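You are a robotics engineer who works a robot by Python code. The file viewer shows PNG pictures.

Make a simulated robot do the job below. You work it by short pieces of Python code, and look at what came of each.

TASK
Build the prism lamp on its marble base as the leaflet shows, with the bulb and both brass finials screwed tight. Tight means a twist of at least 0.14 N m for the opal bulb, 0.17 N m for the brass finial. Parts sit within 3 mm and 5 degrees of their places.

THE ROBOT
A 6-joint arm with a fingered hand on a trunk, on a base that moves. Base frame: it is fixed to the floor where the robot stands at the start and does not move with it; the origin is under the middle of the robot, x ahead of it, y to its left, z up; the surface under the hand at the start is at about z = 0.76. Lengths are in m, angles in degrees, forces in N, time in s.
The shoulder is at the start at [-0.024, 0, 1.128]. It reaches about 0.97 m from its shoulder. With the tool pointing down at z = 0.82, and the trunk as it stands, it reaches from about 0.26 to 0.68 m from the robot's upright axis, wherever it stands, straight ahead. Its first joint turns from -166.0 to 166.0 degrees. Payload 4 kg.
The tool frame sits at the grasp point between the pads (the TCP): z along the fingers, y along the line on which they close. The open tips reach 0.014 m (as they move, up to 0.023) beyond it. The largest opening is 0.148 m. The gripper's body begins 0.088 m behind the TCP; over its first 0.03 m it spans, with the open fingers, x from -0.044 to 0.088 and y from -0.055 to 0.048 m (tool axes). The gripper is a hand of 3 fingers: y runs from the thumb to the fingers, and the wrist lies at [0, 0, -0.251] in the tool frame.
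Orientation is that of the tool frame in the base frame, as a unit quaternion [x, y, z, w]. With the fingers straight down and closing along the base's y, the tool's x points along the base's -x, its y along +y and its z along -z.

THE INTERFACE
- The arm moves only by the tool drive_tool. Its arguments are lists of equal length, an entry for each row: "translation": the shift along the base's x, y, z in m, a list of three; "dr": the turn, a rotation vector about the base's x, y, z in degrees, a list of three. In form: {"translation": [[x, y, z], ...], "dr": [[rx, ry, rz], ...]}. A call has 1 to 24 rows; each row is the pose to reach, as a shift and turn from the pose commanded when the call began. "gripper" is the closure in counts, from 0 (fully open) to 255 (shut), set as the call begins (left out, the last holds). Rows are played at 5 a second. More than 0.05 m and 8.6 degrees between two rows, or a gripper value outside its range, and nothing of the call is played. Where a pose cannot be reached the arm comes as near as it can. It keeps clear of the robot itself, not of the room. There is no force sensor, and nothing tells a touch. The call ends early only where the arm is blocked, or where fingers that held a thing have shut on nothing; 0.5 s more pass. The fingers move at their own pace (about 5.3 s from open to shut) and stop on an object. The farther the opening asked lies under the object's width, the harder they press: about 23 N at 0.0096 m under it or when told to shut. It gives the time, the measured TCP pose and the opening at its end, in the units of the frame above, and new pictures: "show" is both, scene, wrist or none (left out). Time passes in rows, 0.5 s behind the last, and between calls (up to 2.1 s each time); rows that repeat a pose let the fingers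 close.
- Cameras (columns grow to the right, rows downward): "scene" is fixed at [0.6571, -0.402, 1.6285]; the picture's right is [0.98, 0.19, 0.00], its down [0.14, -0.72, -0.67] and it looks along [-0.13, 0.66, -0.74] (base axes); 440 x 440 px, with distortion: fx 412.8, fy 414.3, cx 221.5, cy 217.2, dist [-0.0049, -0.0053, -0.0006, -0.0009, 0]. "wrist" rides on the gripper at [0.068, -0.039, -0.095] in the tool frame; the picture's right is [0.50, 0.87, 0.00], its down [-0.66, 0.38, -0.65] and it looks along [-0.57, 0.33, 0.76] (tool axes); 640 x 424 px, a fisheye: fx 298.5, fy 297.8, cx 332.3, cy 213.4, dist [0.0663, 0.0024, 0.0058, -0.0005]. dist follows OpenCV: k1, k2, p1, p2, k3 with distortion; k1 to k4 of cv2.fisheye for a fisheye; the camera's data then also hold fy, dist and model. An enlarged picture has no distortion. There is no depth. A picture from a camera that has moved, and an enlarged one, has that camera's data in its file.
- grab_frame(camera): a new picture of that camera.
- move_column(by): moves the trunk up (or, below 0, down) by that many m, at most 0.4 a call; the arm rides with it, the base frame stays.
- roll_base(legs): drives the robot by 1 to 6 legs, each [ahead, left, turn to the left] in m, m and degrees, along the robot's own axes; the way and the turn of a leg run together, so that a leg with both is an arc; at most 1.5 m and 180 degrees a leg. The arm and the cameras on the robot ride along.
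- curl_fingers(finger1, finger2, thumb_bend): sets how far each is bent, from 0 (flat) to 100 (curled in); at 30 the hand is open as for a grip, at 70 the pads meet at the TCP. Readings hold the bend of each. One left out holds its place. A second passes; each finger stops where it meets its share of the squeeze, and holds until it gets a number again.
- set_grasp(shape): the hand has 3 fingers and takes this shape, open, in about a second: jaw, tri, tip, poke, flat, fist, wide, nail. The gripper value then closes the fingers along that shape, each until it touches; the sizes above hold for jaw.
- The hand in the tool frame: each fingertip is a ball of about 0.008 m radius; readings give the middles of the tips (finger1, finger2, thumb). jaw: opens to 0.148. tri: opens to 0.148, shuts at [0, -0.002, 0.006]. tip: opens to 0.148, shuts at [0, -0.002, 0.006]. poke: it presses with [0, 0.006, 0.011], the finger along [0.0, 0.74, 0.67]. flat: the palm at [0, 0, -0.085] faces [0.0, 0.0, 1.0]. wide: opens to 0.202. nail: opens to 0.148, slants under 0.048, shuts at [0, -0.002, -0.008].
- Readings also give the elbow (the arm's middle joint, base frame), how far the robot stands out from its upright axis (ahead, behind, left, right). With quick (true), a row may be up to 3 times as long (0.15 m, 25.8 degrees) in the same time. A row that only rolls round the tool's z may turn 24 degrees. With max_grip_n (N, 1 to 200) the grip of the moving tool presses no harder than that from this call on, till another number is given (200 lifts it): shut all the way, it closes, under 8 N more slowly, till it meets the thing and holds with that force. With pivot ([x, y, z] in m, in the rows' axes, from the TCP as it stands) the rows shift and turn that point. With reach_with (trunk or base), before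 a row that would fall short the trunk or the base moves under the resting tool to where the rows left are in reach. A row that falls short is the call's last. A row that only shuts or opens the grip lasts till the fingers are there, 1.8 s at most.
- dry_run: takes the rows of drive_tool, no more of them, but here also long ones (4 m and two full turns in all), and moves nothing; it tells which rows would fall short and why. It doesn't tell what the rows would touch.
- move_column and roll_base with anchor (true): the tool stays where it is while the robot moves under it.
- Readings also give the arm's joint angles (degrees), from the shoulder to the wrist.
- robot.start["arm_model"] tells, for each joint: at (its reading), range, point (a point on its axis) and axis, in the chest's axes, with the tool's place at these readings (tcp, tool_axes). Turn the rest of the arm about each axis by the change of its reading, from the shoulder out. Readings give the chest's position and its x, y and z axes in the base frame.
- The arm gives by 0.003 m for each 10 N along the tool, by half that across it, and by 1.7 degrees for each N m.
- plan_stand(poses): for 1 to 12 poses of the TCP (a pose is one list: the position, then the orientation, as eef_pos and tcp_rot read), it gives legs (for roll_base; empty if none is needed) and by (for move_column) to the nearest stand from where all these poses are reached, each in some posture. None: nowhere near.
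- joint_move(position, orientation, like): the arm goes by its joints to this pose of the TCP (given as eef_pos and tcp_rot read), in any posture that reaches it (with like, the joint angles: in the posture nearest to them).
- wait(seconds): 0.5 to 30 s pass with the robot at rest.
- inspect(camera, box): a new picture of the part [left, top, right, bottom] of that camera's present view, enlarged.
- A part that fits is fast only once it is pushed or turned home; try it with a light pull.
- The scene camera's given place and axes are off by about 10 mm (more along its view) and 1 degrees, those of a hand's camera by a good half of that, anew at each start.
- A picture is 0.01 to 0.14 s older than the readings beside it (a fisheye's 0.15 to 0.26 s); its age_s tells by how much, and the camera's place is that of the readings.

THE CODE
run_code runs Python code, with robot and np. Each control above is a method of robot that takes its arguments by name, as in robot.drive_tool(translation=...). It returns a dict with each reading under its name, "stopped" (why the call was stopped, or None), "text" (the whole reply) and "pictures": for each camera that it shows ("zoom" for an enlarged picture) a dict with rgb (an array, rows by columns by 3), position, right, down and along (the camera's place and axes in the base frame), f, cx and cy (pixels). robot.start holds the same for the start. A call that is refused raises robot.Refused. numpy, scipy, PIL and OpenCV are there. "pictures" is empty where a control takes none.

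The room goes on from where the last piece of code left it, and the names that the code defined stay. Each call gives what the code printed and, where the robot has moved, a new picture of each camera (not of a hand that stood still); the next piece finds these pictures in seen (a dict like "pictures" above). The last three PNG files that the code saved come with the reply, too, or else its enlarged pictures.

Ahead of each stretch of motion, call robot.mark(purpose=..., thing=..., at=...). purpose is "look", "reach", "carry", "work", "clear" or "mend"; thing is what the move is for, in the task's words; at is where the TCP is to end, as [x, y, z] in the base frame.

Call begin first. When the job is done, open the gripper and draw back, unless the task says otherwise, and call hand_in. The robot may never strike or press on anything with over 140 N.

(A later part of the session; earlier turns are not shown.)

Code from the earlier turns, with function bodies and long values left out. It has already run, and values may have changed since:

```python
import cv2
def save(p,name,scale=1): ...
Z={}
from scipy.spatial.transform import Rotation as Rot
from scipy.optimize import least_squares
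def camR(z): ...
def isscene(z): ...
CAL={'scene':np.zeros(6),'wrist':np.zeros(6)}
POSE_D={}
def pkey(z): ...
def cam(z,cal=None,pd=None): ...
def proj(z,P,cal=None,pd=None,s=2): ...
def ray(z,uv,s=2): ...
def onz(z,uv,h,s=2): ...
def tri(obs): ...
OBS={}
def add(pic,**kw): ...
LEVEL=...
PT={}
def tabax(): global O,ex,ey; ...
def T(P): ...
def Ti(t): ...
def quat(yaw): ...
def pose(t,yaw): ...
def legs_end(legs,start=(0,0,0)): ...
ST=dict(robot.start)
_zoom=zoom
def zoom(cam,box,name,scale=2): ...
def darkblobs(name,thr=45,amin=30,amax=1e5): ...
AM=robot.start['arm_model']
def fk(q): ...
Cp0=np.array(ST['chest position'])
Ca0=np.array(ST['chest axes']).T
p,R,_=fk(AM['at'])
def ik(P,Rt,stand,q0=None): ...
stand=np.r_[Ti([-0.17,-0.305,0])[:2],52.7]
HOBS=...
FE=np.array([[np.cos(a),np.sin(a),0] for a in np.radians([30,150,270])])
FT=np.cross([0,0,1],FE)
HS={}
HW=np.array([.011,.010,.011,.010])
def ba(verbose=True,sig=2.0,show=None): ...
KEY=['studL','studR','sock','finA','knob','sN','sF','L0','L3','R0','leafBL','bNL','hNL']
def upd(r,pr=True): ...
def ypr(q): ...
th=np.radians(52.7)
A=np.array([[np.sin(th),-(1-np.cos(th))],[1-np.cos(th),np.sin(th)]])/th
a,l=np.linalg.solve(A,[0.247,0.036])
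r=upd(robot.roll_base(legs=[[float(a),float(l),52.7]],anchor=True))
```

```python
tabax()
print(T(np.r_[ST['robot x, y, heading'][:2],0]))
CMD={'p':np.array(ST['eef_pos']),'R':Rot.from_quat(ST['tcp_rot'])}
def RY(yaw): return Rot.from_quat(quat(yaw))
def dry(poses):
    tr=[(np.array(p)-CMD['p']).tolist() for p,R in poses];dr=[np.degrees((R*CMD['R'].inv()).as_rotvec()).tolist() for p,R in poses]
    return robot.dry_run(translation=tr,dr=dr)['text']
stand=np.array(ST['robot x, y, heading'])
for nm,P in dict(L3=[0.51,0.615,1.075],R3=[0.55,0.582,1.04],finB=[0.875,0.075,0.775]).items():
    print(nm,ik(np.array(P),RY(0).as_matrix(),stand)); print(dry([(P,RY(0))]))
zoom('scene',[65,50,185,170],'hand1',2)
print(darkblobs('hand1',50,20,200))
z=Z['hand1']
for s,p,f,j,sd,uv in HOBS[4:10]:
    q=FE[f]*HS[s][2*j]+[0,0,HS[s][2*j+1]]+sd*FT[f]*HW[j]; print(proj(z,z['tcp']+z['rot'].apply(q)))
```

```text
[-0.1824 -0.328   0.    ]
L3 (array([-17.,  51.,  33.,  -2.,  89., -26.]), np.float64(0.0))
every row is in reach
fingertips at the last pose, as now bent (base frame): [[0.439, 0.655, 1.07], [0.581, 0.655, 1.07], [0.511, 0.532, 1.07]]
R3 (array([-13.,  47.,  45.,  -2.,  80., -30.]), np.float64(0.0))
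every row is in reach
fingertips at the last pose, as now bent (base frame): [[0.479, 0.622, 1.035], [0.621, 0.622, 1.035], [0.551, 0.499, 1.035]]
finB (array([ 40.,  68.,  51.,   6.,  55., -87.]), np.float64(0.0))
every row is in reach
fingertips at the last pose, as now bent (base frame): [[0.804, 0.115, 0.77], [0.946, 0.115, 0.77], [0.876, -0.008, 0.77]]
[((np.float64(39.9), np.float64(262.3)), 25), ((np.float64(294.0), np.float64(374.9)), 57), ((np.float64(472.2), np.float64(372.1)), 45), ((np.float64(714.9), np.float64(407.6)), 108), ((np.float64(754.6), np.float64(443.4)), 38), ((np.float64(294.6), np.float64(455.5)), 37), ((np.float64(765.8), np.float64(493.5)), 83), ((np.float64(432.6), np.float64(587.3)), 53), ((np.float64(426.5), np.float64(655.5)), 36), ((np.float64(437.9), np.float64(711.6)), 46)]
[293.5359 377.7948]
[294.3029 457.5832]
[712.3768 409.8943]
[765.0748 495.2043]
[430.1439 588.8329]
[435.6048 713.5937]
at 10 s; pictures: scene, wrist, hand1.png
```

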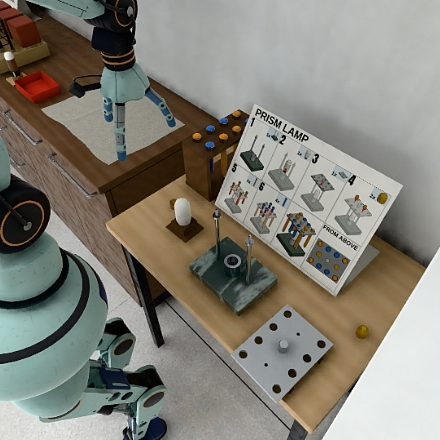

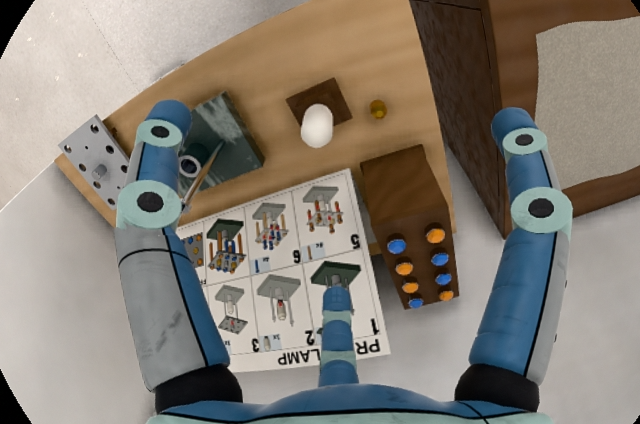

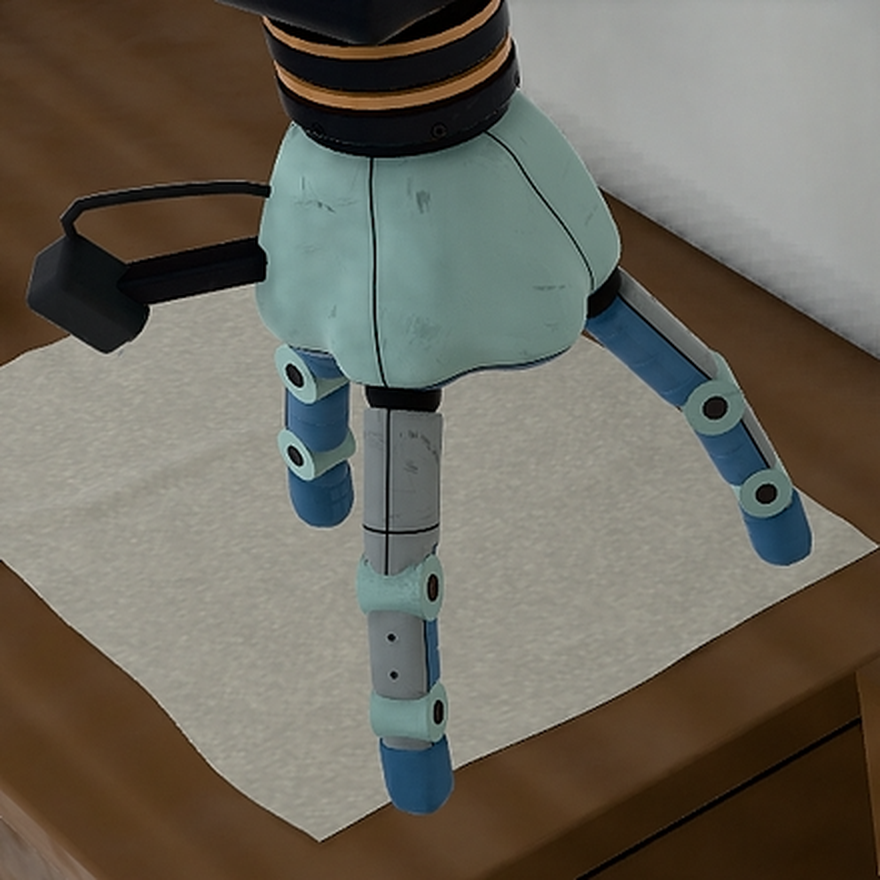

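```python
HOBS+=[('open','hand1',0,0,-1,(294,374.9)),('open','hand1',0,1,-1,(294.6,455.5)),('open','hand1',1,0,1,(714.9,407.6)),('open','hand1',1,1,1,(765.8,493.5)),('open','hand1',2,0,-1,(432.6,587.3)),('open','hand1',2,1,-1,(437.9,711.6))]
def G(w): return int(round(255*(1-w/0.148)))
CMD['yaw']=float(ypr(ST['tcp_rot'])[0])
LOG=[]
def play(poses,pr=True,**kw):
    for i in range(0,len(poses),24):
        ch=poses[i:i+24]
        tr=[(np.array(p)-CMD['p']).tolist() for p,R in ch];dr=[np.degrees((R*CMD['R'].inv()).as_rotvec()).tolist() for p,R in ch]
        r=upd(robot.drive_tool(translation=tr,dr=dr,**kw),pr)
        if r['stopped']:
            print('STOPPED',r['text'])
            CMD['p']=np.array(r['eef_pos']);CMD['R']=Rot.from_quat(r['tcp_rot']);y=ypr(r['tcp_rot'])[0];CMD['yaw']=y+360*round((CMD['yaw']-y)/360)
            raise RuntimeError(r['stopped'])
        CMD['p']=np.array(ch[-1][0]);CMD['R']=ch[-1][1]
        e=np.r_[(np.array(r['eef_pos'])-CMD['p'])*1e3,np.degrees((Rot.from_quat(r['tcp_rot'])*CMD['R'].inv()).as_rotvec())]
        LOG.append((r['t'],CMD['p'].copy(),e,r['width'])); r['err']=e
        if pr: print('   err',np.round(e,2))
    return r
def path(wps,v=0.04,w=8.0,rad=0.03,ease=True,nmin=1):
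    # waypoints (x,y,z,yaw); corners rounded; eased at both ends
    W=np.array([np.r_[CMD['p'],CMD['yaw']]]+[np.array(a,float) for a in wps]);pts=[W[0]]
    for i in range(1,len(W)-1):
        l0,l1=np.linalg.norm((W[i]-W[i-1])[:3]),np.linalg.norm((W[i+1]-W[i])[:3]);d=min(rad,l0/2,l1/2)
        a=W[i]+(W[i-1]-W[i])*d/max(l0,1e-9);b=W[i]+(W[i+1]-W[i])*d/max(l1,1e-9)
        pts+=[(1-t)**2*a+2*t*(1-t)*W[i]+t*t*b for t in np.linspace(0,1,9)]
    pts=np.array(pts+[W[-1]]);d=np.diff(pts,axis=0)
    s=np.r_[0,np.cumsum(np.maximum(np.linalg.norm(d[:,:3],axis=1)/v,abs(d[:,3])/w)+1e-9)]
    n=max(nmin,1)
    while True:
        k=np.arange(n);sp=np.minimum(1,np.minimum(k+1,n-k)/2.5) if ease else np.ones(n)
        if sp.sum()>=s[-1]-1e-6: break
        n+=1
    ss=np.cumsum(sp)/sp.sum()*s[-1]
    return np.array([np.interp(ss,s,pts[:,j]) for j in range(4)]).T
def go(wps,v=0.04,w=8.0,rad=0.03,ease=True,nmin=1,**kw):
    P=path(wps,v,w,rad,ease,nmin); r=play([(p[:3],RY(p[3])) for p in P],**kw); CMD['yaw']=P[-1,3]; return r
def grip(g,n=1,**kw): return play([(CMD['p'],CMD['R'])]*n,gripper=g,**kw)
bulb=tri([('bulb',(401,318)),('w0b',(385,850))]);print(bulb,tri([('bulb',(421,478)),('w0b',(393,710))]))
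print((onz('w0b',(103,553),0.775)+onz('w0b',(686,717),0.775))/2)
tgt=[bulb[0],bulb[1],0.905]
robot.mark(purpose='reach',thing='opal bulb',at=tgt)
go([tgt+[22.7]],v=0.025,gripper=G(0.062));
```

```text
[0.4102 0.3106 0.8538] [0.4096 0.3101 0.8053]
[0.4085 0.3099 0.775 ]
t 12.2 stop None pos [0.4107, 0.3112, 0.905] yaw/tilt [22.73  0.05  0.22] w 0.0621 bend [53.0, 53.0, 53.0] q [-9.2, 17.1, 0.0, 130.6, -2.6, 24.8, -54.3]
   err [0.54 0.63 0.   0.22 0.05 0.03]
at 12 s; pictures: scene, wrist
```

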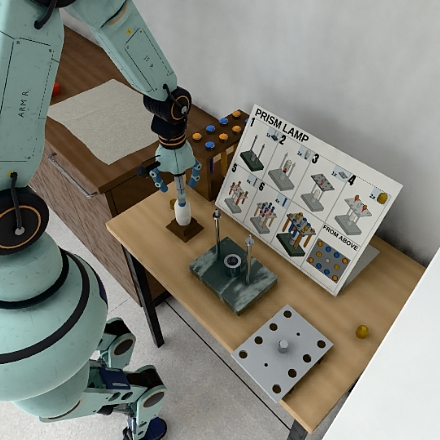

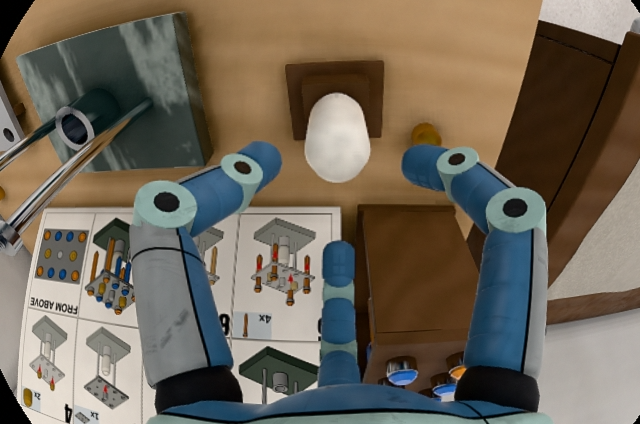

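```python
print(ST['fingertips'])
zoom('scene',[130,130,240,240],'hand2',2)
zoom('wrist',[270,40,450,200],'w1a',2)
zoom('wrist',[20,5,220,185],'w1b',2)
print(darkblobs('hand2',50,20,200))
```

```text
[[0.0341, 0.0205, 0.0061], [-0.0345, 0.0207, 0.0056], [-0.0002, -0.0395, 0.0062]]
[((np.float64(535.8), np.float64(252.3)), 38), ((np.float64(616.8), np.float64(258.0)), 63), ((np.float64(552.1), np.float64(296.6)), 68), ((np.float64(182.0), np.float64(356.2)), 70), ((np.float64(539.1), np.float64(386.5)), 53), ((np.float64(624.2), np.float64(415.2)), 24), ((np.float64(869.7), np.float64(426.4)), 32), ((np.float64(827.2), np.float64(431.8)), 40), ((np.float64(459.7), np.float64(433.1)), 25), ((np.float64(220.2), np.float64(439.3)), 58), ((np.float64(689.5), np.float64(635.1)), 24), ((np.float64(706.8), np.float64(799.1)), 138), ((np.float64(701.2), np.float64(830.5)), 118)]
at 12 s; pictures: hand2.png, w1a.png, w1b.png
```

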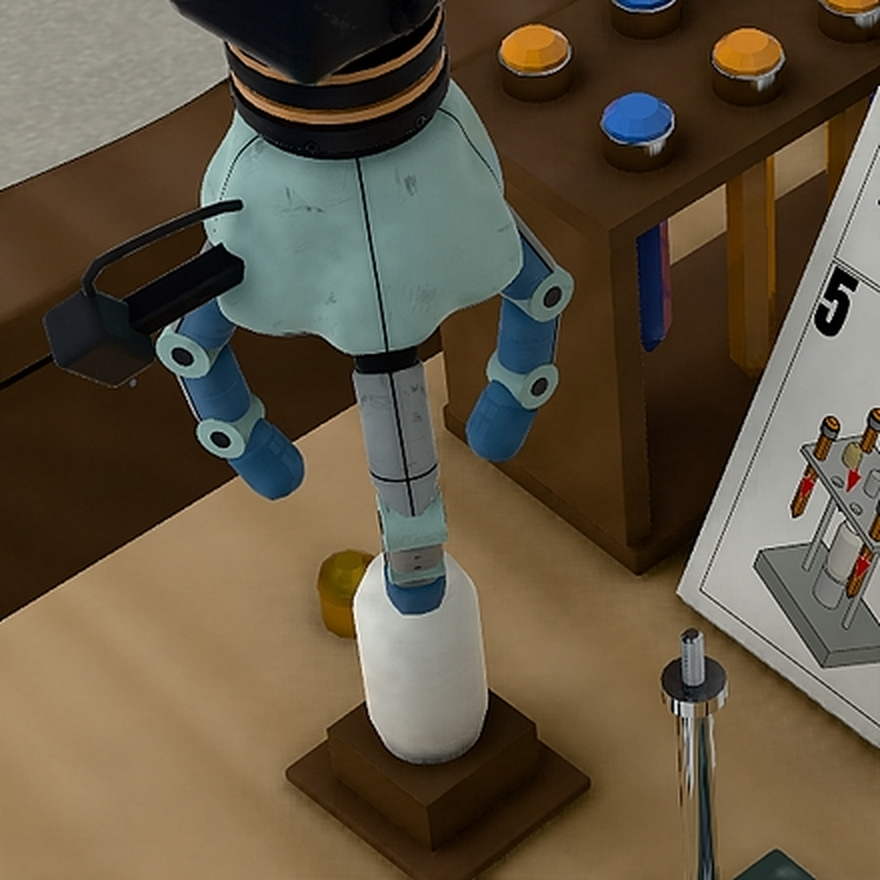

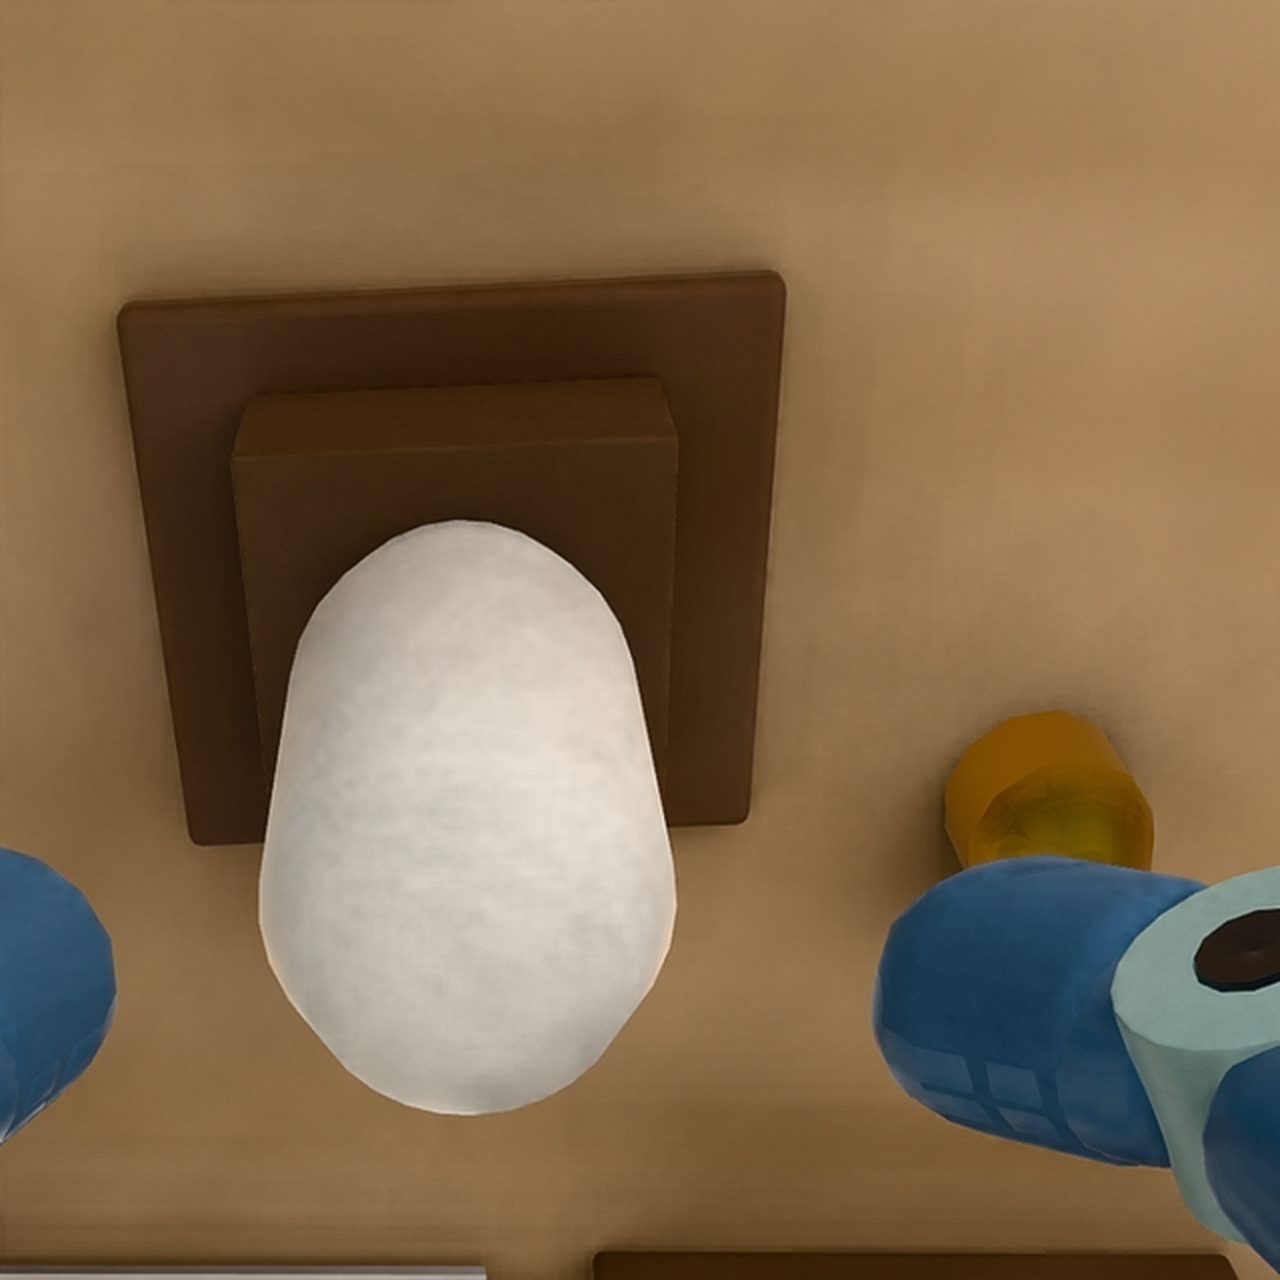

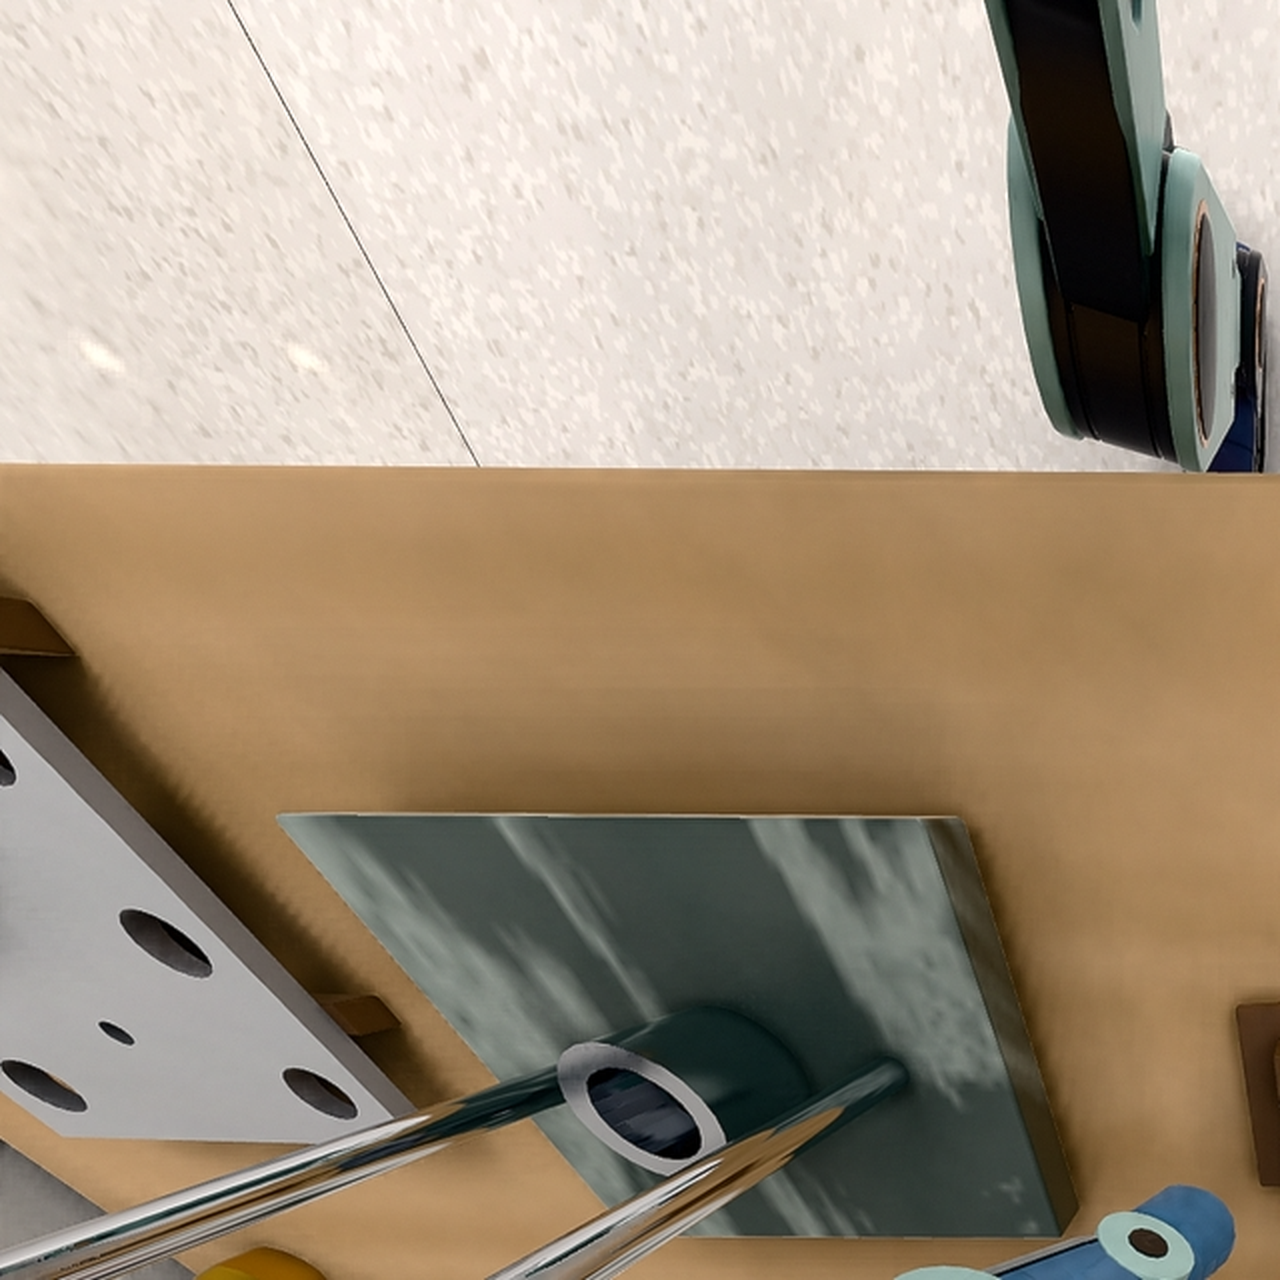

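```python
zoom('wrist',[120,120,300,300],'w1t',2)
zoom('wrist',[390,110,560,280],'w1f',2)
zoom('wrist',[20,190,170,400],'w1c',2)
for n in ('w1t','w1f'): print(darkblobs(n,60,300))
```

```text
[((np.float64(356.7), np.float64(189.4)), 56445), ((np.float64(1252.9), np.float64(106.6)), 3034), ((np.float64(932.6), np.float64(391.6)), 1608), ((np.float64(646.4), np.float64(432.2)), 759), ((np.float64(420.0), np.float64(594.1)), 4862), ((np.float64(66.7), np.float64(855.3)), 6945), ((np.float64(482.0), np.float64(977.0)), 4788), ((np.float64(1128.0), np.float64(1133.1)), 733), ((np.float64(65.5), np.float64(1190.4)), 302)]
[((np.float64(1052.1), np.float64(389.9)), 88601), ((np.float64(423.0), np.float64(446.4)), 1616), ((np.float64(682.0), np.float64(539.6)), 759), ((np.float64(835.5), np.float64(741.7)), 4723), ((np.float64(553.0), np.float64(969.0)), 5670), ((np.float64(979.3), np.float64(1083.7)), 2397)]
at 12 s; pictures: w1t.png, w1f.png, w1c.png
```

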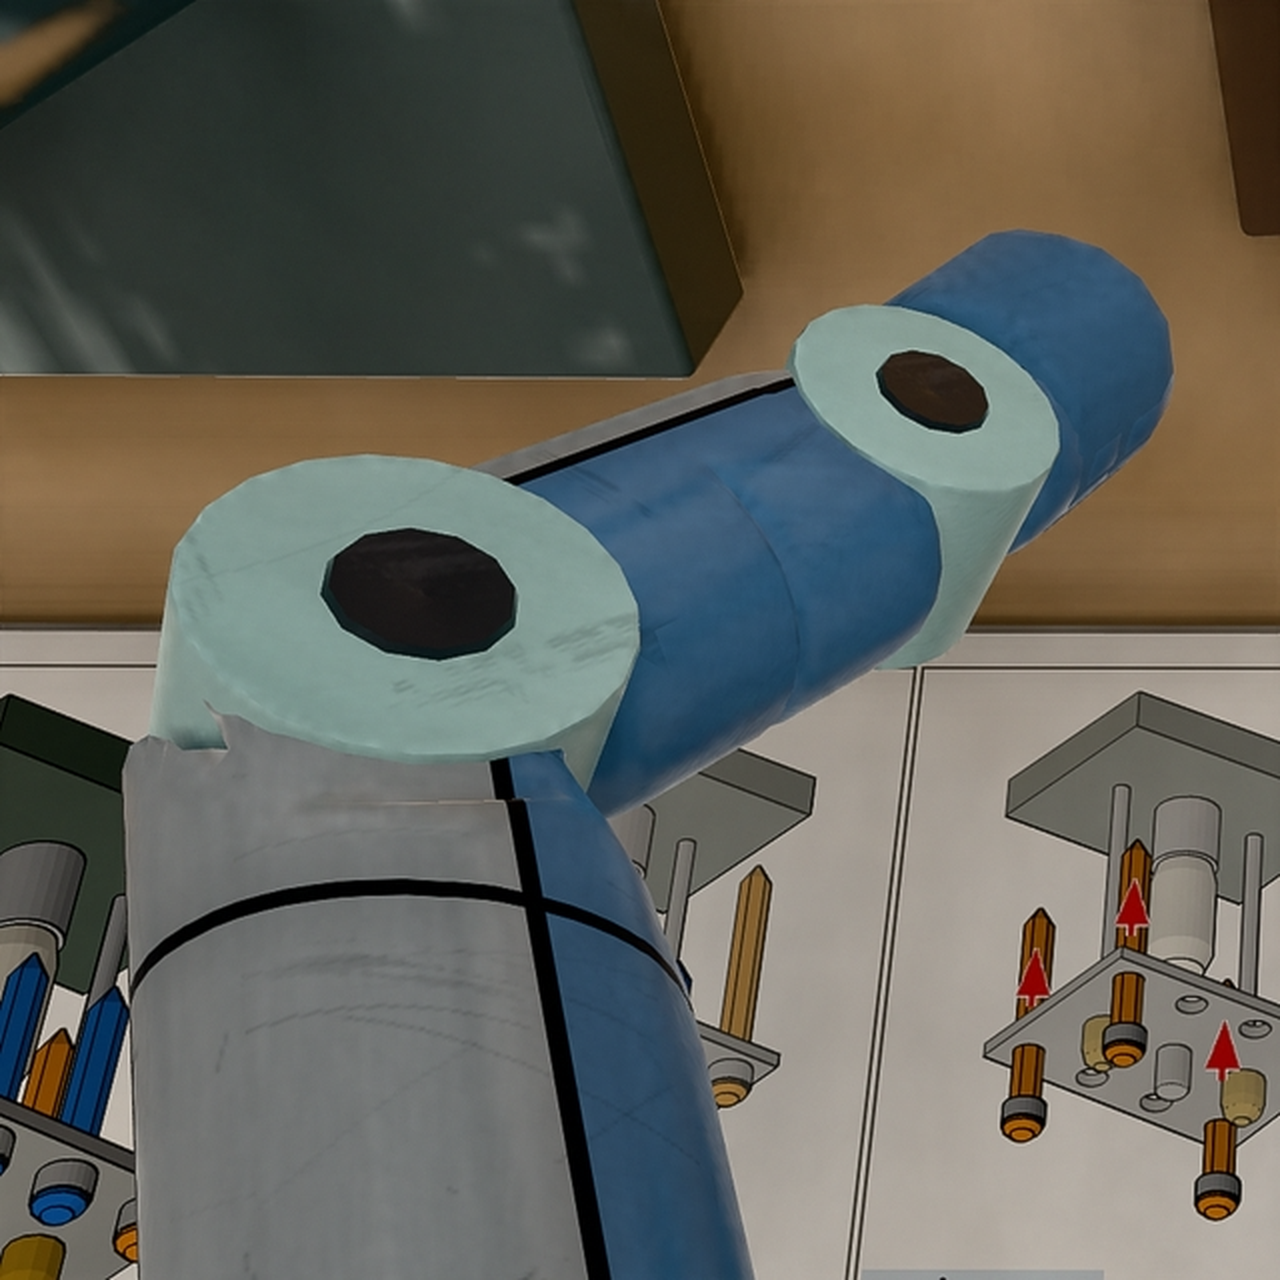

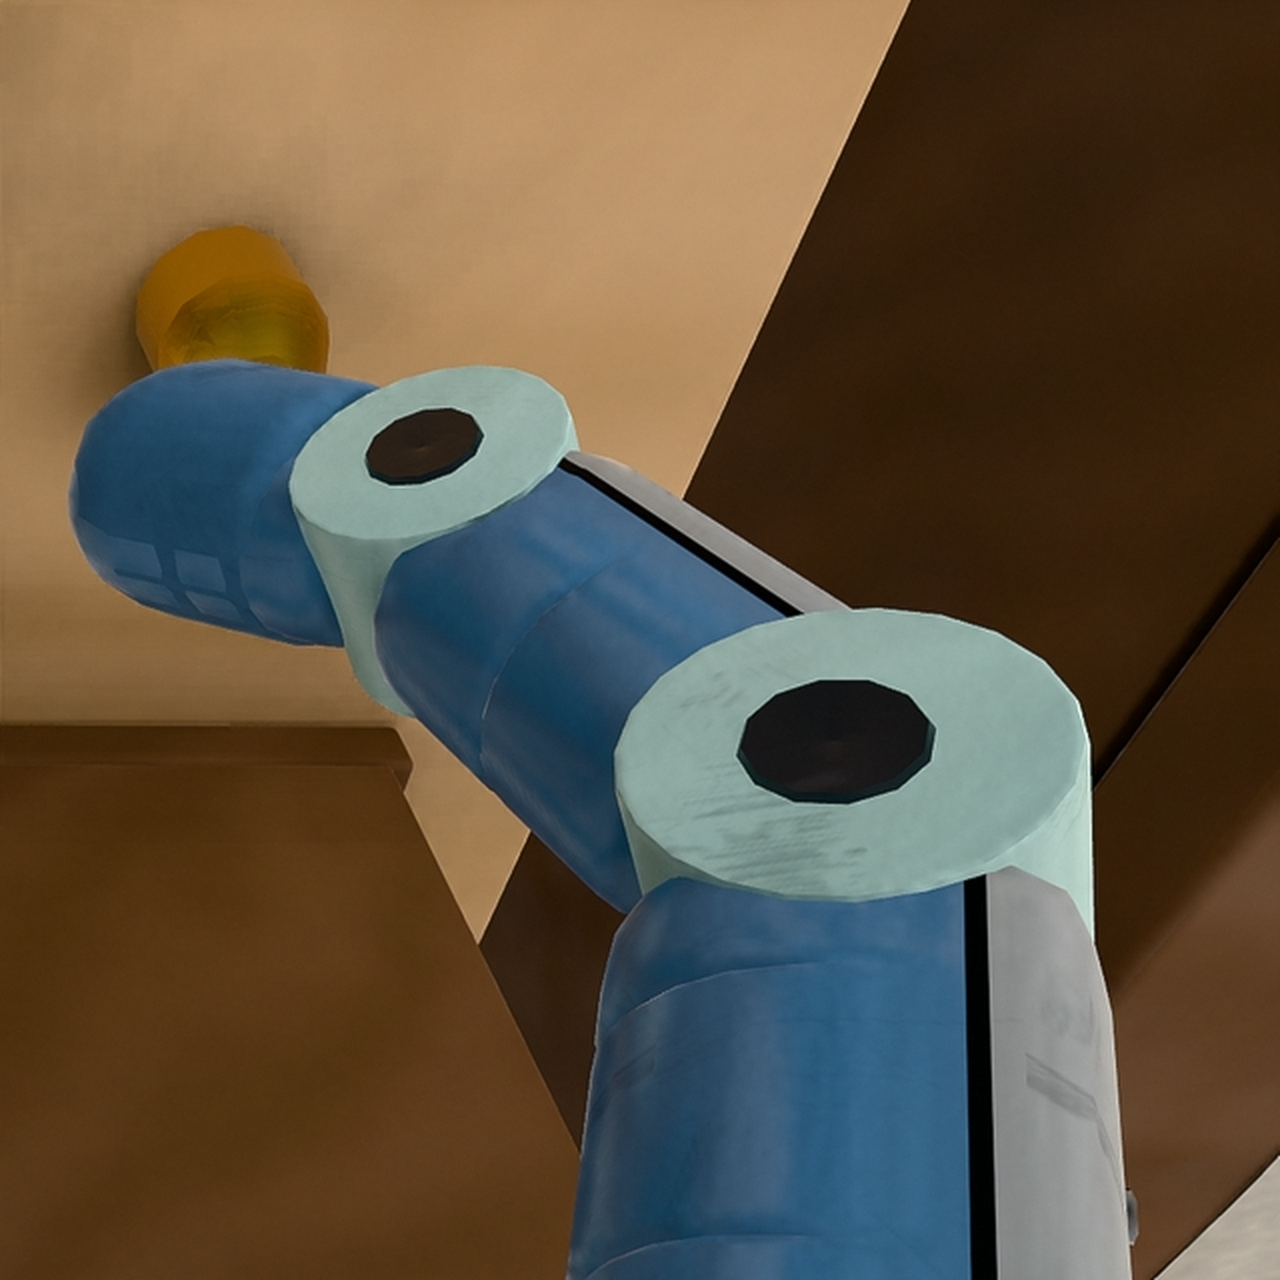

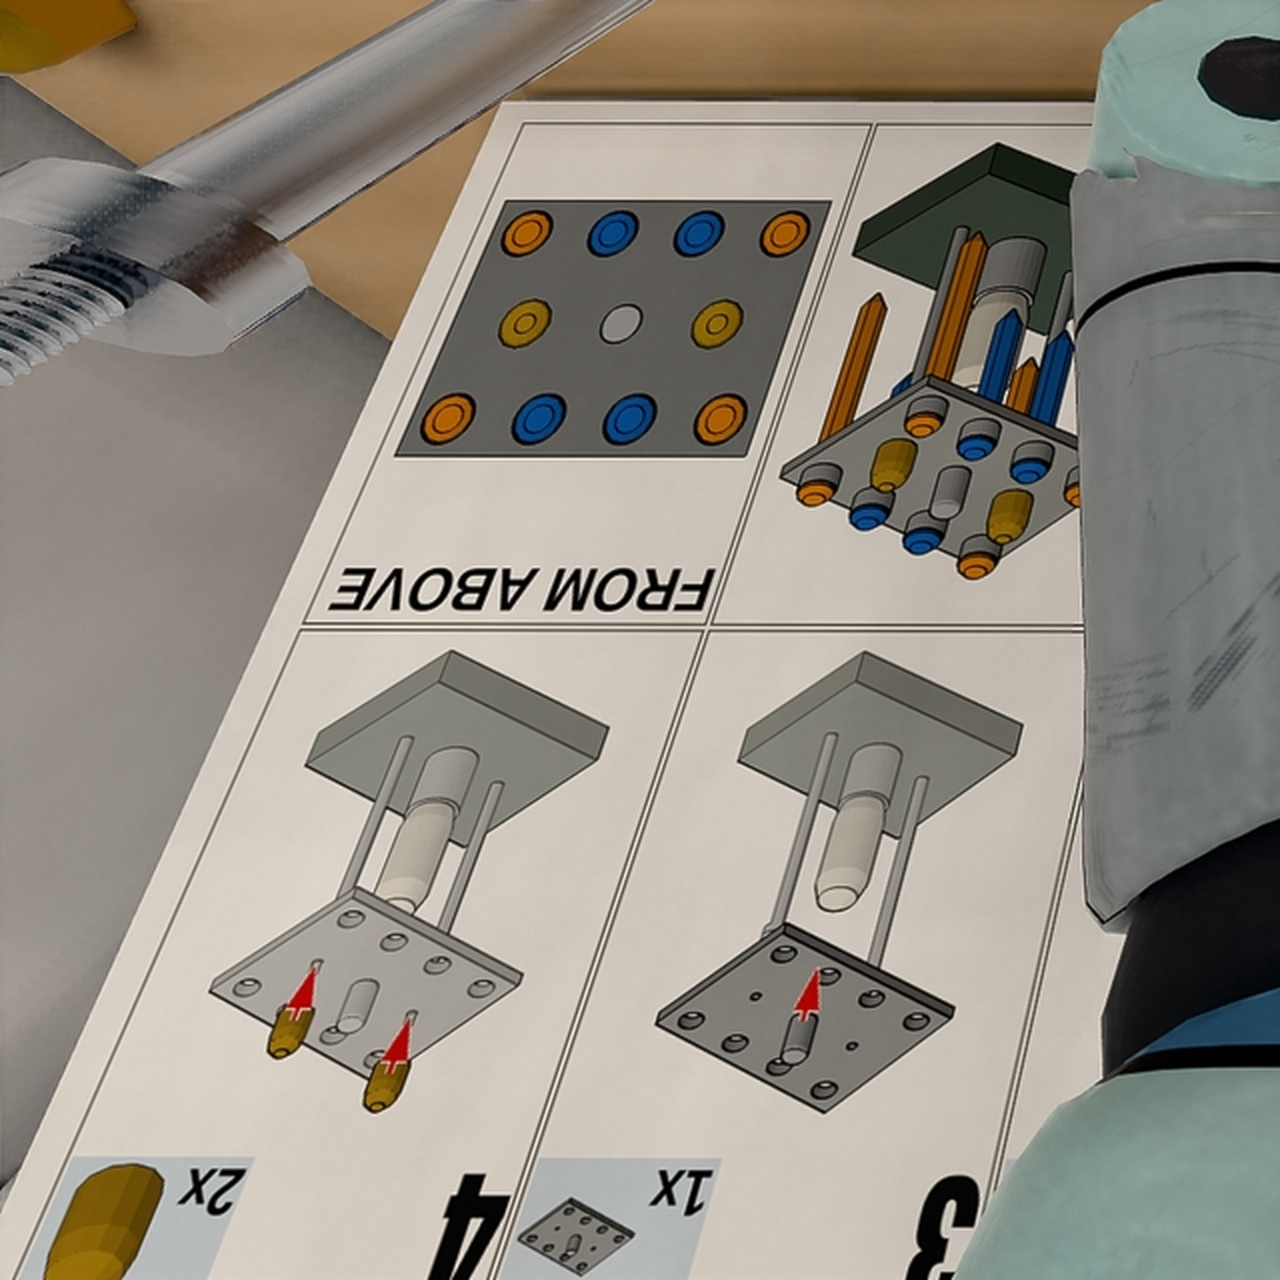

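```python
add('w1a',hNR=(232,461),hNL=(678,438))
add('w1b',bNR=(277,816),bNL=(921,821),bFL=(1061,1236),hl2=(166,942),hl3=(320,1092),sF=(117,1032),hr3=(44,1085),pFR=(65,1137))
add('w1t',bFL=(693,376))
add('w1c',g3=(707,628),fa1=(395,456),fa2=(747,456),fa3=(832,201),fa4=(507,201))
add('l4',fa1=(745,557),fa2=(447,352),fa3=(333,556),fa4=(615,771),g3=(505,211))
OBS['g3'].pop('leaf')
add('w0e',fa3=(304,352),fa2=(310,509))
LEVEL+=[['fa1','fa2'],['fa3','fa4']]
HOBS+=[('w62','w1t',2,1,1,(932.6,390)),('w62','w1t',2,0,1,(420,591)),('w62','w1f',0,1,-1,(423,445)),('w62','w1f',0,0,-1,(835.5,738.5)),
('w62','hand2',0,0,-1,(182,356.2)),('w62','hand2',0,1,-1,(220.2,439.3)),('w62','hand2',1,0,1,(552.1,296.6)),('w62','hand2',1,1,1,(539.1,386.5)),('w62','hand2',0,2,0,(277,471)),('w62','hand2',1,2,0,(494,433))]
ba()
```

```text
scene [-4.2214 -3.1842 12.7921] [-0.522   0.0126  1.3007] sd [2.4486 2.1729 2.363 ]
wrist [ -3.6999   0.6975 -12.9928] [ 0.034   0.2036 -0.7105] sd [0.3556 0.633  0.8382] [0.1155 0.1369 0.1263]
hand [0.0086 0.0081 0.0088 0.0079] {'open': array([ 0.0666, -0.0494,  0.0784, -0.0173]), 'w62': array([ 0.0619, -0.0436,  0.0526, -0.0111])} [ 1.1  1.5  1.2  0.6  0.8  0.8  0.6  0.6  0.6  0.8  2.2  1.6  1.6  0.8  0.7  1.2  0.8  0.8  0.6 10.1  8.8  2.7  0.9  0.9  1.5  2.2  0.3  1.   0.8]
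 pose (np.float64(0.2712), np.float64(0.2484), np.float64(1.186)) [0.13 0.02 0.06] [0.01 0.02 0.05]
 pose (np.float64(0.3633), np.float64(0.2464), np.float64(0.9992)) [-0.01  0.31 -0.09] [-0.03 -0.01 -0.06]
studL [0.5255 0.2034 0.9685] sd [0.7 0.6 1.1] {'base': 0.4, 'w0a': 0.2}
sock [0.5661 0.1728 0.8308] sd [0.9 0.8 1.3] {'base': 0.9, 'w0a': 0.5}
bNL [0.4572 0.1729 0.7891] sd [0.6 0.7 1.3] {'base': 0.7, 'w0a': 1.2, 'w1b': 1.1}
bFL [0.5356 0.278  0.7891] sd [0.7 0.7 1.3] {'base': 0.3, 'w0a': 0.7, 'w1b': 1.5, 'w1t': 0.9}
bNR [0.5968 0.068  0.7891] sd [1.  1.  1.3] {'base': 1.0, 'w1b': 0.7}
finA [0.3648 0.3845 0.7879] sd [0.6 0.8 1.5] {'bulb': 0.8, 'w0b': 0.5}
hNL [0.3783 0.3044 0.7895] sd [0.5 0.6 1.3] {'bulb': 0.9, 'w0b': 0.8, 'w1a': 0.3}
hNR [0.4197 0.2767 0.7896] sd [0.5 0.6 1.3] {'bulb': 3.0, 'w0b': 2.1, 'w1a': 0.9}
leafBL [0.4778 0.4081 0.7651] sd [0.6 1.  1.5] {'bulb': 0.2, 'w0b': 0.2}
L0 [0.4182 0.4925 0.9393] sd [0.7 1.  1.1] {'rack': 0.2, 'w0c': 0.1}
L1 [0.4481 0.5323 0.9393] sd [0.8 1.1 1.1] {'rack': 0.9, 'w0c': 0.8}
L2 [0.4779 0.5722 0.9393] sd [0.9 1.3 1.1] {'rack': 0.7, 'w0c': 0.5}
L3 [0.5079 0.6122 0.9393] sd [1.  1.4 1.1] {'rack': 0.3, 'w0c': 0.2}
R0 [0.4597 0.4611 0.9393] sd [0.6 0.9 1.1] {'rack': 0.5, 'w0c': 0.3}
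R1 [0.4895 0.5008 0.9394] sd [0.7 1.1 1.1] {'rack': 1.2, 'w0c': 0.6}
R2 [0.5195 0.5406 0.9393] sd [0.8 1.2 1.1] {'rack': 1.4, 'w0c': 0.9}
rNL [0.3777 0.4813 0.9206] sd [0.7 1.  1.2] {'rack': 1.8, 'w0c': 0.8}
rNR [0.4574 0.4208 0.9206] sd [0.6 0.9 1.2] {'rack': 1.1, 'w0c': 0.5}
rFL [0.5102 0.6573 0.9206] sd [1.1 1.7 1.2] {'rack': 0.9, 'w0c': 1.1}
pNL [ 0.5945 -0.0297  0.7826] sd [1.2 1.1 1.5] {'plate': 2.8, 'w0d': 1.6}
pNR [ 0.6985 -0.1118  0.7827] sd [1.5 1.3 1.5] {'plate': 2.5, 'w0d': 1.7}
pFR [0.8079 0.0272 0.7827] sd [1.5 1.3 1.5] {'plate': 0.9, 'w1b': 0.6}
hl0 [ 0.6202 -0.0262  0.7829] sd [1.2 1.1 1.5] {'plate': 1.1, 'w0d': 0.7}
hl1 [0.6489 0.0101 0.7828] sd [1.2 1.  1.5] {'plate': 0.4, 'w0d': 0.4}
hl2 [0.6772 0.0464 0.7828] sd [1.2 1.1 1.4] {'plate': 0.9, 'w1b': 1.1}
hl3 [0.7057 0.0826 0.7828] sd [1.2 1.1 1.4] {'plate': 1.4, 'w1b': 1.4}
hr0 [ 0.696  -0.0858  0.7829] sd [1.5 1.2 1.5] {'plate': 0.4, 'w0d': 0.6}
hr1 [ 0.7247 -0.0493  0.7829] sd [1.4 1.2 1.5] {'plate': 0.6, 'w0d': 0.5}
hr2 [ 0.7532 -0.0131  0.7829] sd [1.4 1.2 1.5] {'plate': 0.6, 'w0d': 0.6}
hr3 [0.7817 0.0231 0.7829] sd [1.5 1.3 1.5] {'plate': 1.1, 'w1b': 0.8}
sN [ 0.6701 -0.0409  0.7828] sd [1.3 1.1 1.5] {'plate': 0.6, 'w0d': 0.8}
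sF [0.7319 0.038  0.7828] sd [1.3 1.2 1.5] {'plate': 0.3, 'w1b': 0.6}
knob [ 0.701  -0.0014  0.8089] sd [1.3 1.1 1.5] {'plate': 0.5, 'w0d': 0.5}
leafTL [0.5664 0.5271 1.0275] sd [1.3 1.6 1.3] {'leaf': 0.2, 'w0e': 0.1}
g1 [0.6089 0.3979 0.886 ] sd [1.2 1.2 1.3] {'leaf': 2.6, 'w0e': 2.0}
g2 [0.6881 0.3379 0.8861] sd [1.2 1.2 1.3] {'leaf': 0.9, 'w0e': 0.5}
g3 [0.769  0.2769 0.8862] sd [1.1 1.2 1.2] {'w0e': 1.2, 'w1c': 1.0, 'l4': 0.3}
fa1 [0.8338 0.2034 0.8513] sd [1.3 1.3 1.4] {'w1c': 0.5, 'l4': 0.2}
fa2 [0.7604 0.2578 0.8512] sd [1.1 1.1 1.3] {'w1c': 0.9, 'l4': 1.0, 'w0e': 1.8}
fa3 [0.74   0.2307 0.7925] sd [1.1 1.1 1.4] {'w1c': 1.7, 'l4': 3.1, 'w0e': 1.3}
fa4 [0.8132 0.1761 0.7923] sd [1.3 1.3 1.4] {'w1c': 0.7, 'l4': 1.1}
R3 [0.5489 0.5801 0.9393] sd [1.2 1.5 1.1] {'w0c': 0.0}
rFR [0.5901 0.5967 0.9206] sd [1.5 1.8 1.2] {'w0c': 0.0}
bFR [0.6759 0.1724 0.7891] sd [1.1 1.3 1.3] {'base': 0.0}
studR [0.6058 0.1435 0.9685] sd [1.  1.2 1.2] {'base': 0.0}
pFL [0.7036 0.1089 0.7828] sd [1.2 1.2 1.5] {'plate': 0.0}
leafTR [0.9046 0.2768 1.0275] sd [1.7 2.5 1.4] {'leaf': 0.0}
at 12 s; pictures: none, as the robot has not moved
```

```python
HOBS[:]=[((h[0]+'_t') if h[2]==2 and h[3]<2 and not h[0].endswith('_t') else h[0],)+h[1:] for h in HOBS]
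ba(show=KEY)
z=zoom('wrist',[260,230,420,390],'w1m',2)
for j in (0,1):
    for sd in (-1,1):
        q=FE[1]*HS['w62'][2*j]+[0,0,HS['w62'][2*j+1]]+sd*FT[1]*HW[j]; print(j,sd,proj(z,z['tcp']+z['rot'].apply(q)))
print(proj(z,z['tcp']+z['rot'].apply(FE[1]*0.04+[0,0,.006])))
```

```text
scene [-3.3109 -3.8521 13.0966] [-0.5588 -0.0349  1.3029] sd [2.6012 2.3546 2.9218]
wrist [ -2.9732   0.8387 -12.2063] [ 0.0922  0.2256 -0.7362] sd [0.9631 0.6251 1.4636] [0.1254 0.1416 0.1333]
hand [0.0081 0.0074 0.0086 0.0079] {'open': array([ 0.0671, -0.0491,  0.0786, -0.017 ]), 'open_t': array([ 0.0653, -0.0486,  0.0778, -0.0168]), 'w62': array([ 0.0617, -0.0433,  0.054 , -0.0096]), 'w62_t': array([ 0.0634, -0.0443,  0.0472, -0.0133])} [0.1 0.  0.8 0.4 0.7 0.9 0.8 0.5 0.6 0.6 2.2 1.8 1.4 0.5 0.4 0.9 1.  0.8 0.8 0.  0.  0.5 0.7 0.3 0.2 1.3 0.7 1.  0.8]
 pose (np.float64(0.2712), np.float64(0.2484), np.float64(1.186)) [ 0.16 -0.03 -0.06] [0.01 0.02 0.05]
 pose (np.float64(0.3633), np.float64(0.2464), np.float64(0.9992)) [-0.1   0.26 -0.02] [-0.02 -0.01 -0.05]
studL [0.5255 0.2043 0.9678] sd [0.8 1.4 1.4] {'base': 0.3, 'w0a': 0.2}
sock [0.5661 0.1735 0.8299] sd [0.9 1.5 1.6] {'base': 0.9, 'w0a': 0.5}
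bNL [0.4571 0.1736 0.7882] sd [0.7 1.3 1.5] {'base': 0.7, 'w0a': 1.2, 'w1b': 1.0}
finA [0.3644 0.3853 0.787 ] sd [0.7 1.3 1.7] {'bulb': 0.9, 'w0b': 0.7}
hNL [0.378  0.3052 0.7886] sd [0.6 1.2 1.5] {'bulb': 1.1, 'w0b': 0.9, 'w1a': 0.4}
leafBL [0.4775 0.409  0.7641] sd [0.8 1.4 1.7] {'bulb': 0.2, 'w0b': 0.2}
L0 [0.418  0.4935 0.9384] sd [0.8 1.4 1.5] {'rack': 0.4, 'w0c': 0.2}
L3 [0.5077 0.6132 0.9384] sd [1.1 1.7 1.5] {'rack': 0.2, 'w0c': 0.1}
R0 [0.4595 0.4621 0.9384] sd [0.8 1.4 1.5] {'rack': 0.4, 'w0c': 0.2}
sN [ 0.6702 -0.0403  0.7819] sd [1.3 1.8 1.8] {'plate': 0.6, 'w0d': 0.8}
sF [0.7321 0.0387 0.7818] sd [1.4 1.8 1.7] {'plate': 0.3, 'w1b': 0.5}
knob [ 0.7012 -0.0007  0.8079] sd [1.3 1.8 1.8] {'plate': 0.5, 'w0d': 0.5}
studR [0.6059 0.1443 0.9678] sd [1.  1.8 1.5] {'base': 0.0}
0 -1 [736.5951 936.0083]
0 1 [501.7041 932.9153]
1 -1 [712.0001 452.4917]
1 1 [524.749  449.9243]
[621.3624 183.2992]
at 12 s; pictures: w1m.png
```

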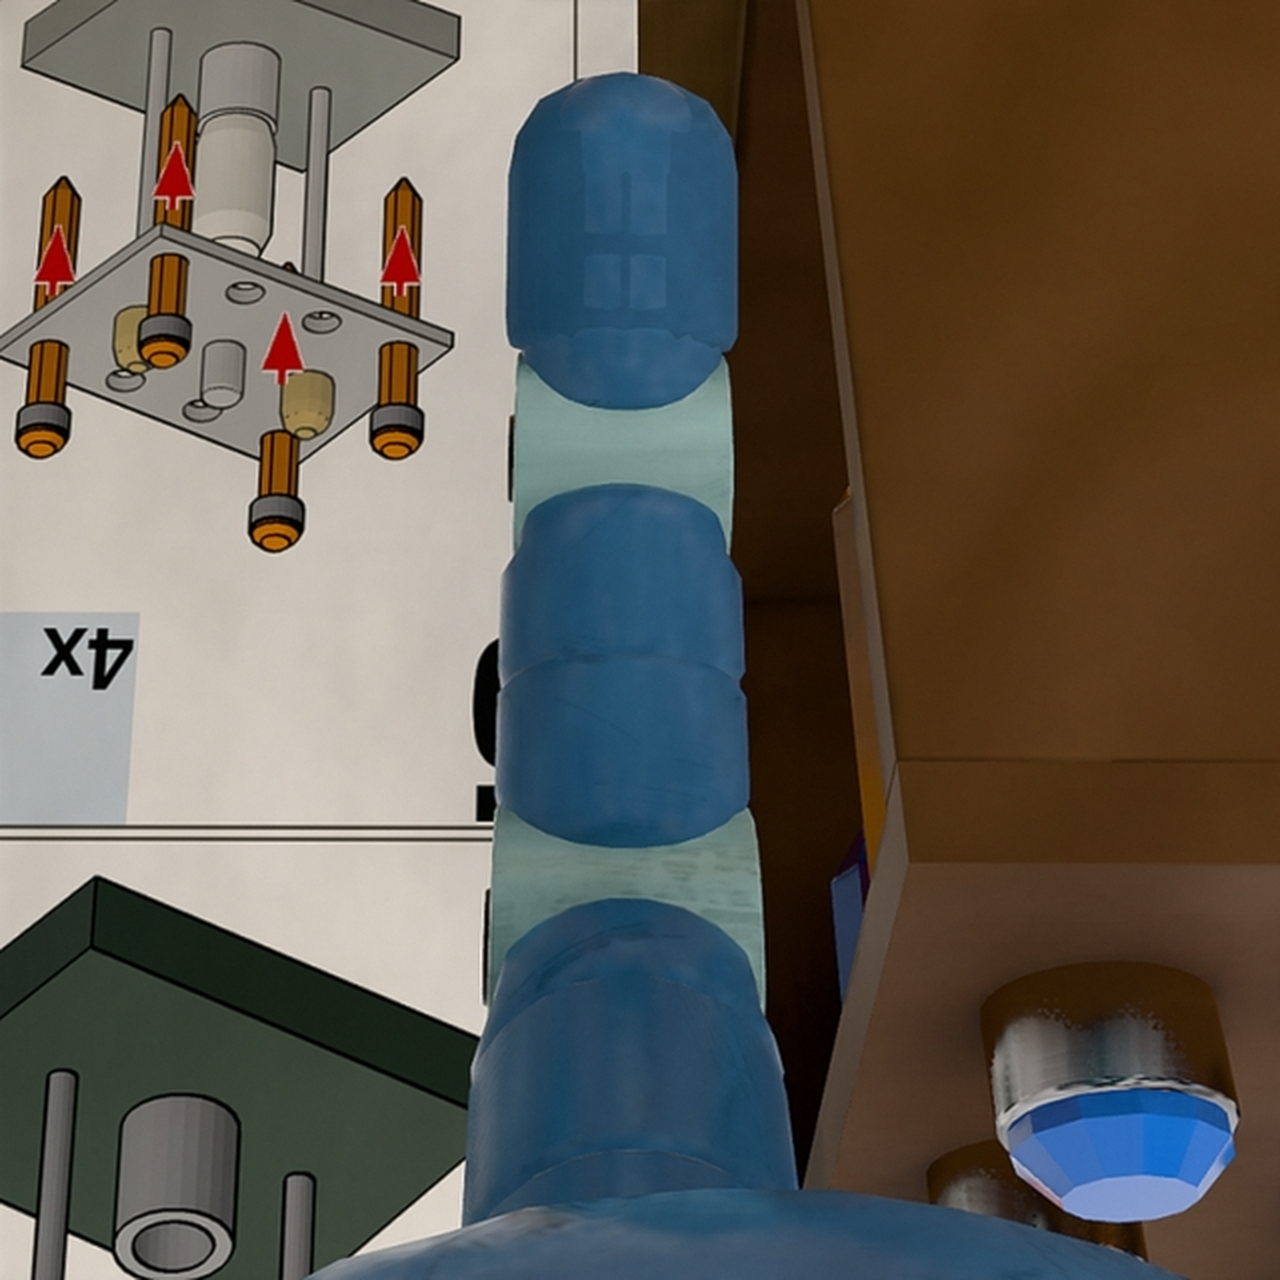

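```python
HOBS+=[('w62','w1m',1,1,1,(510,458)),('w62','w1m',1,1,-1,(736,461)),('w62','w1m',1,0,1,(486,947)),('w62','w1m',1,0,-1,(768,950))]
add('w1m',R0=(1130,1199),rNR=(908,861))
ba(show=KEY);tabax()
def mask_outline(name,seed,fn):
    m=fn(Z[name]['rgb'].astype(float)).astype(np.uint8);m=cv2.morphologyEx(m,cv2.MORPH_CLOSE,np.ones((3,3)));n,lab=cv2.connectedComponents(m)
    m=(lab==lab[seed[1]//2,seed[0]//2]).astype(np.uint8);c=max(cv2.findContours(m,cv2.RETR_EXTERNAL,cv2.CHAIN_APPROX_NONE)[0],key=len)[:,0]
    return (c+.5)*2-.5
white=lambda a:(a.min(2)>95)&(a[...,2]>0.75*a[...,0])
ANG=np.radians(np.arange(0,360,6));DIRS=np.c_[np.cos(ANG),np.sin(ANG)]
def rings(c,prof,n=72,ax=None):
    a=np.linspace(0,2*np.pi,n,endpoint=False)
    P=np.concatenate([np.c_[r*np.cos(a),r*np.sin(a),np.full(n,z)] for r,z in prof])
    if ax is not None: P=ax.apply(P)
    return P+c
outs={n:(mask_outline(n,s,white)@DIRS.T).max(0)+1 for n,s in [('bulb',(400,400)),('w0b',(385,800)),('w1a',(460,850))]}
def f(x):
    P=rings(np.r_[x[:2],0],[(x[2],x[3]),(x[2],x[4]),(x[5],x[6]),(x[7],x[8])])
    return np.concatenate([(proj(n,P)@DIRS.T).max(0)-o for n,o in outs.items()])
s=least_squares(f,[.41,.31,.02,.805,.855,.012,.868,.014,.79],loss='soft_l1',x_scale=.001);print(s.x,np.std(s.fun));BULB=s.x
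```

```text
scene [-2.3735 -3.3817 10.6397] [-0.5447 -0.0667  1.2155] sd [2.352  2.2101 2.1816]
wrist [ -3.8601   0.7928 -13.0451] [ 0.063   0.3156 -0.777 ] sd [0.4013 0.6434 0.8667] [0.1134 0.1222 0.1135]
hand [0.0095 0.0085 0.0088 0.008 ] {'open': array([ 0.0665, -0.0502,  0.0781, -0.0179]), 'open_t': array([ 0.0662, -0.0493,  0.0787, -0.0175]), 'w62': array([ 0.0611, -0.0444,  0.0535, -0.0106]), 'w62_t': array([ 0.0642, -0.0451,  0.0481, -0.014 ])} [0.3 0.1 0.7 0.2 0.7 1.  0.5 0.3 0.9 0.7 2.2 1.7 1.7 0.6 0.3 1.1 1.2 0.6 0.6 0.  0.  0.6 0.8 0.5 0.1 1.8 1.1 1.2 0.9 0.8 0.4 0.5 0.5]
 pose (np.float64(0.2712), np.float64(0.2484), np.float64(1.186)) [ 0.23 -0.05 -0.13] [0.01 0.   0.02]
 pose (np.float64(0.3633), np.float64(0.2464), np.float64(0.9992)) [-0.08  0.36 -0.05] [-0.03  0.01 -0.03]
studL [0.526  0.2037 0.9681] sd [0.7 0.6 1.1] {'base': 0.4, 'w0a': 0.2}
sock [0.5668 0.1731 0.8299] sd [0.8 0.7 1.4] {'base': 0.9, 'w0a': 0.5}
bNL [0.4576 0.1729 0.7882] sd [0.6 0.7 1.3] {'base': 0.6, 'w0a': 0.9, 'w1b': 0.9}
finA [0.3644 0.3849 0.7869] sd [0.6 0.9 1.4] {'bulb': 0.8, 'w0b': 0.6}
hNL [0.3782 0.3047 0.7886] sd [0.4 0.7 1.2] {'bulb': 1.3, 'w0b': 0.4, 'w1a': 0.3}
leafBL [0.4777 0.4089 0.764 ] sd [0.6 0.9 1.5] {'bulb': 0.2, 'w0b': 0.1}
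L0 [0.4178 0.4934 0.9387] sd [0.6 0.9 1.1] {'rack': 0.3, 'w0c': 0.1}
L3 [0.5075 0.6136 0.9387] sd [0.9 1.2 1.1] {'rack': 0.3, 'w0c': 0.2}
R0 [0.4587 0.4622 0.9387] sd [0.5 0.9 1.1] {'rack': 2.6, 'w0c': 3.4, 'w1m': 2.2}
sN [ 0.6715 -0.041   0.7817] sd [1.2 1.  1.5] {'plate': 0.7, 'w0d': 0.8}
sF [0.7334 0.0383 0.7817] sd [1.2 1.1 1.5] {'plate': 0.4, 'w1b': 0.6}
knob [ 0.7025 -0.0012  0.8079] sd [1.2 1.  1.5] {'plate': 0.5, 'w0d': 0.4}
studR [0.6066 0.1438 0.9681] sd [0.9 1.2 1.2] {'base': 0.0}
[0.4125 0.311  0.0201 0.8019 0.8502 0.0151 0.8622 0.0184 0.7944] 1.9130086362020946
at 12 s; pictures: none, as the robot has not moved
```

```python
zoom('wrist',[110,220,290,420],'w1rt',2)
zoom('wrist',[400,220,580,420],'w1rf',2)
zoom('scene',[197,200,272,275],'posts',2);
```

```text
at 12 s; pictures: w1rt.png, w1rf.png, posts.png
```

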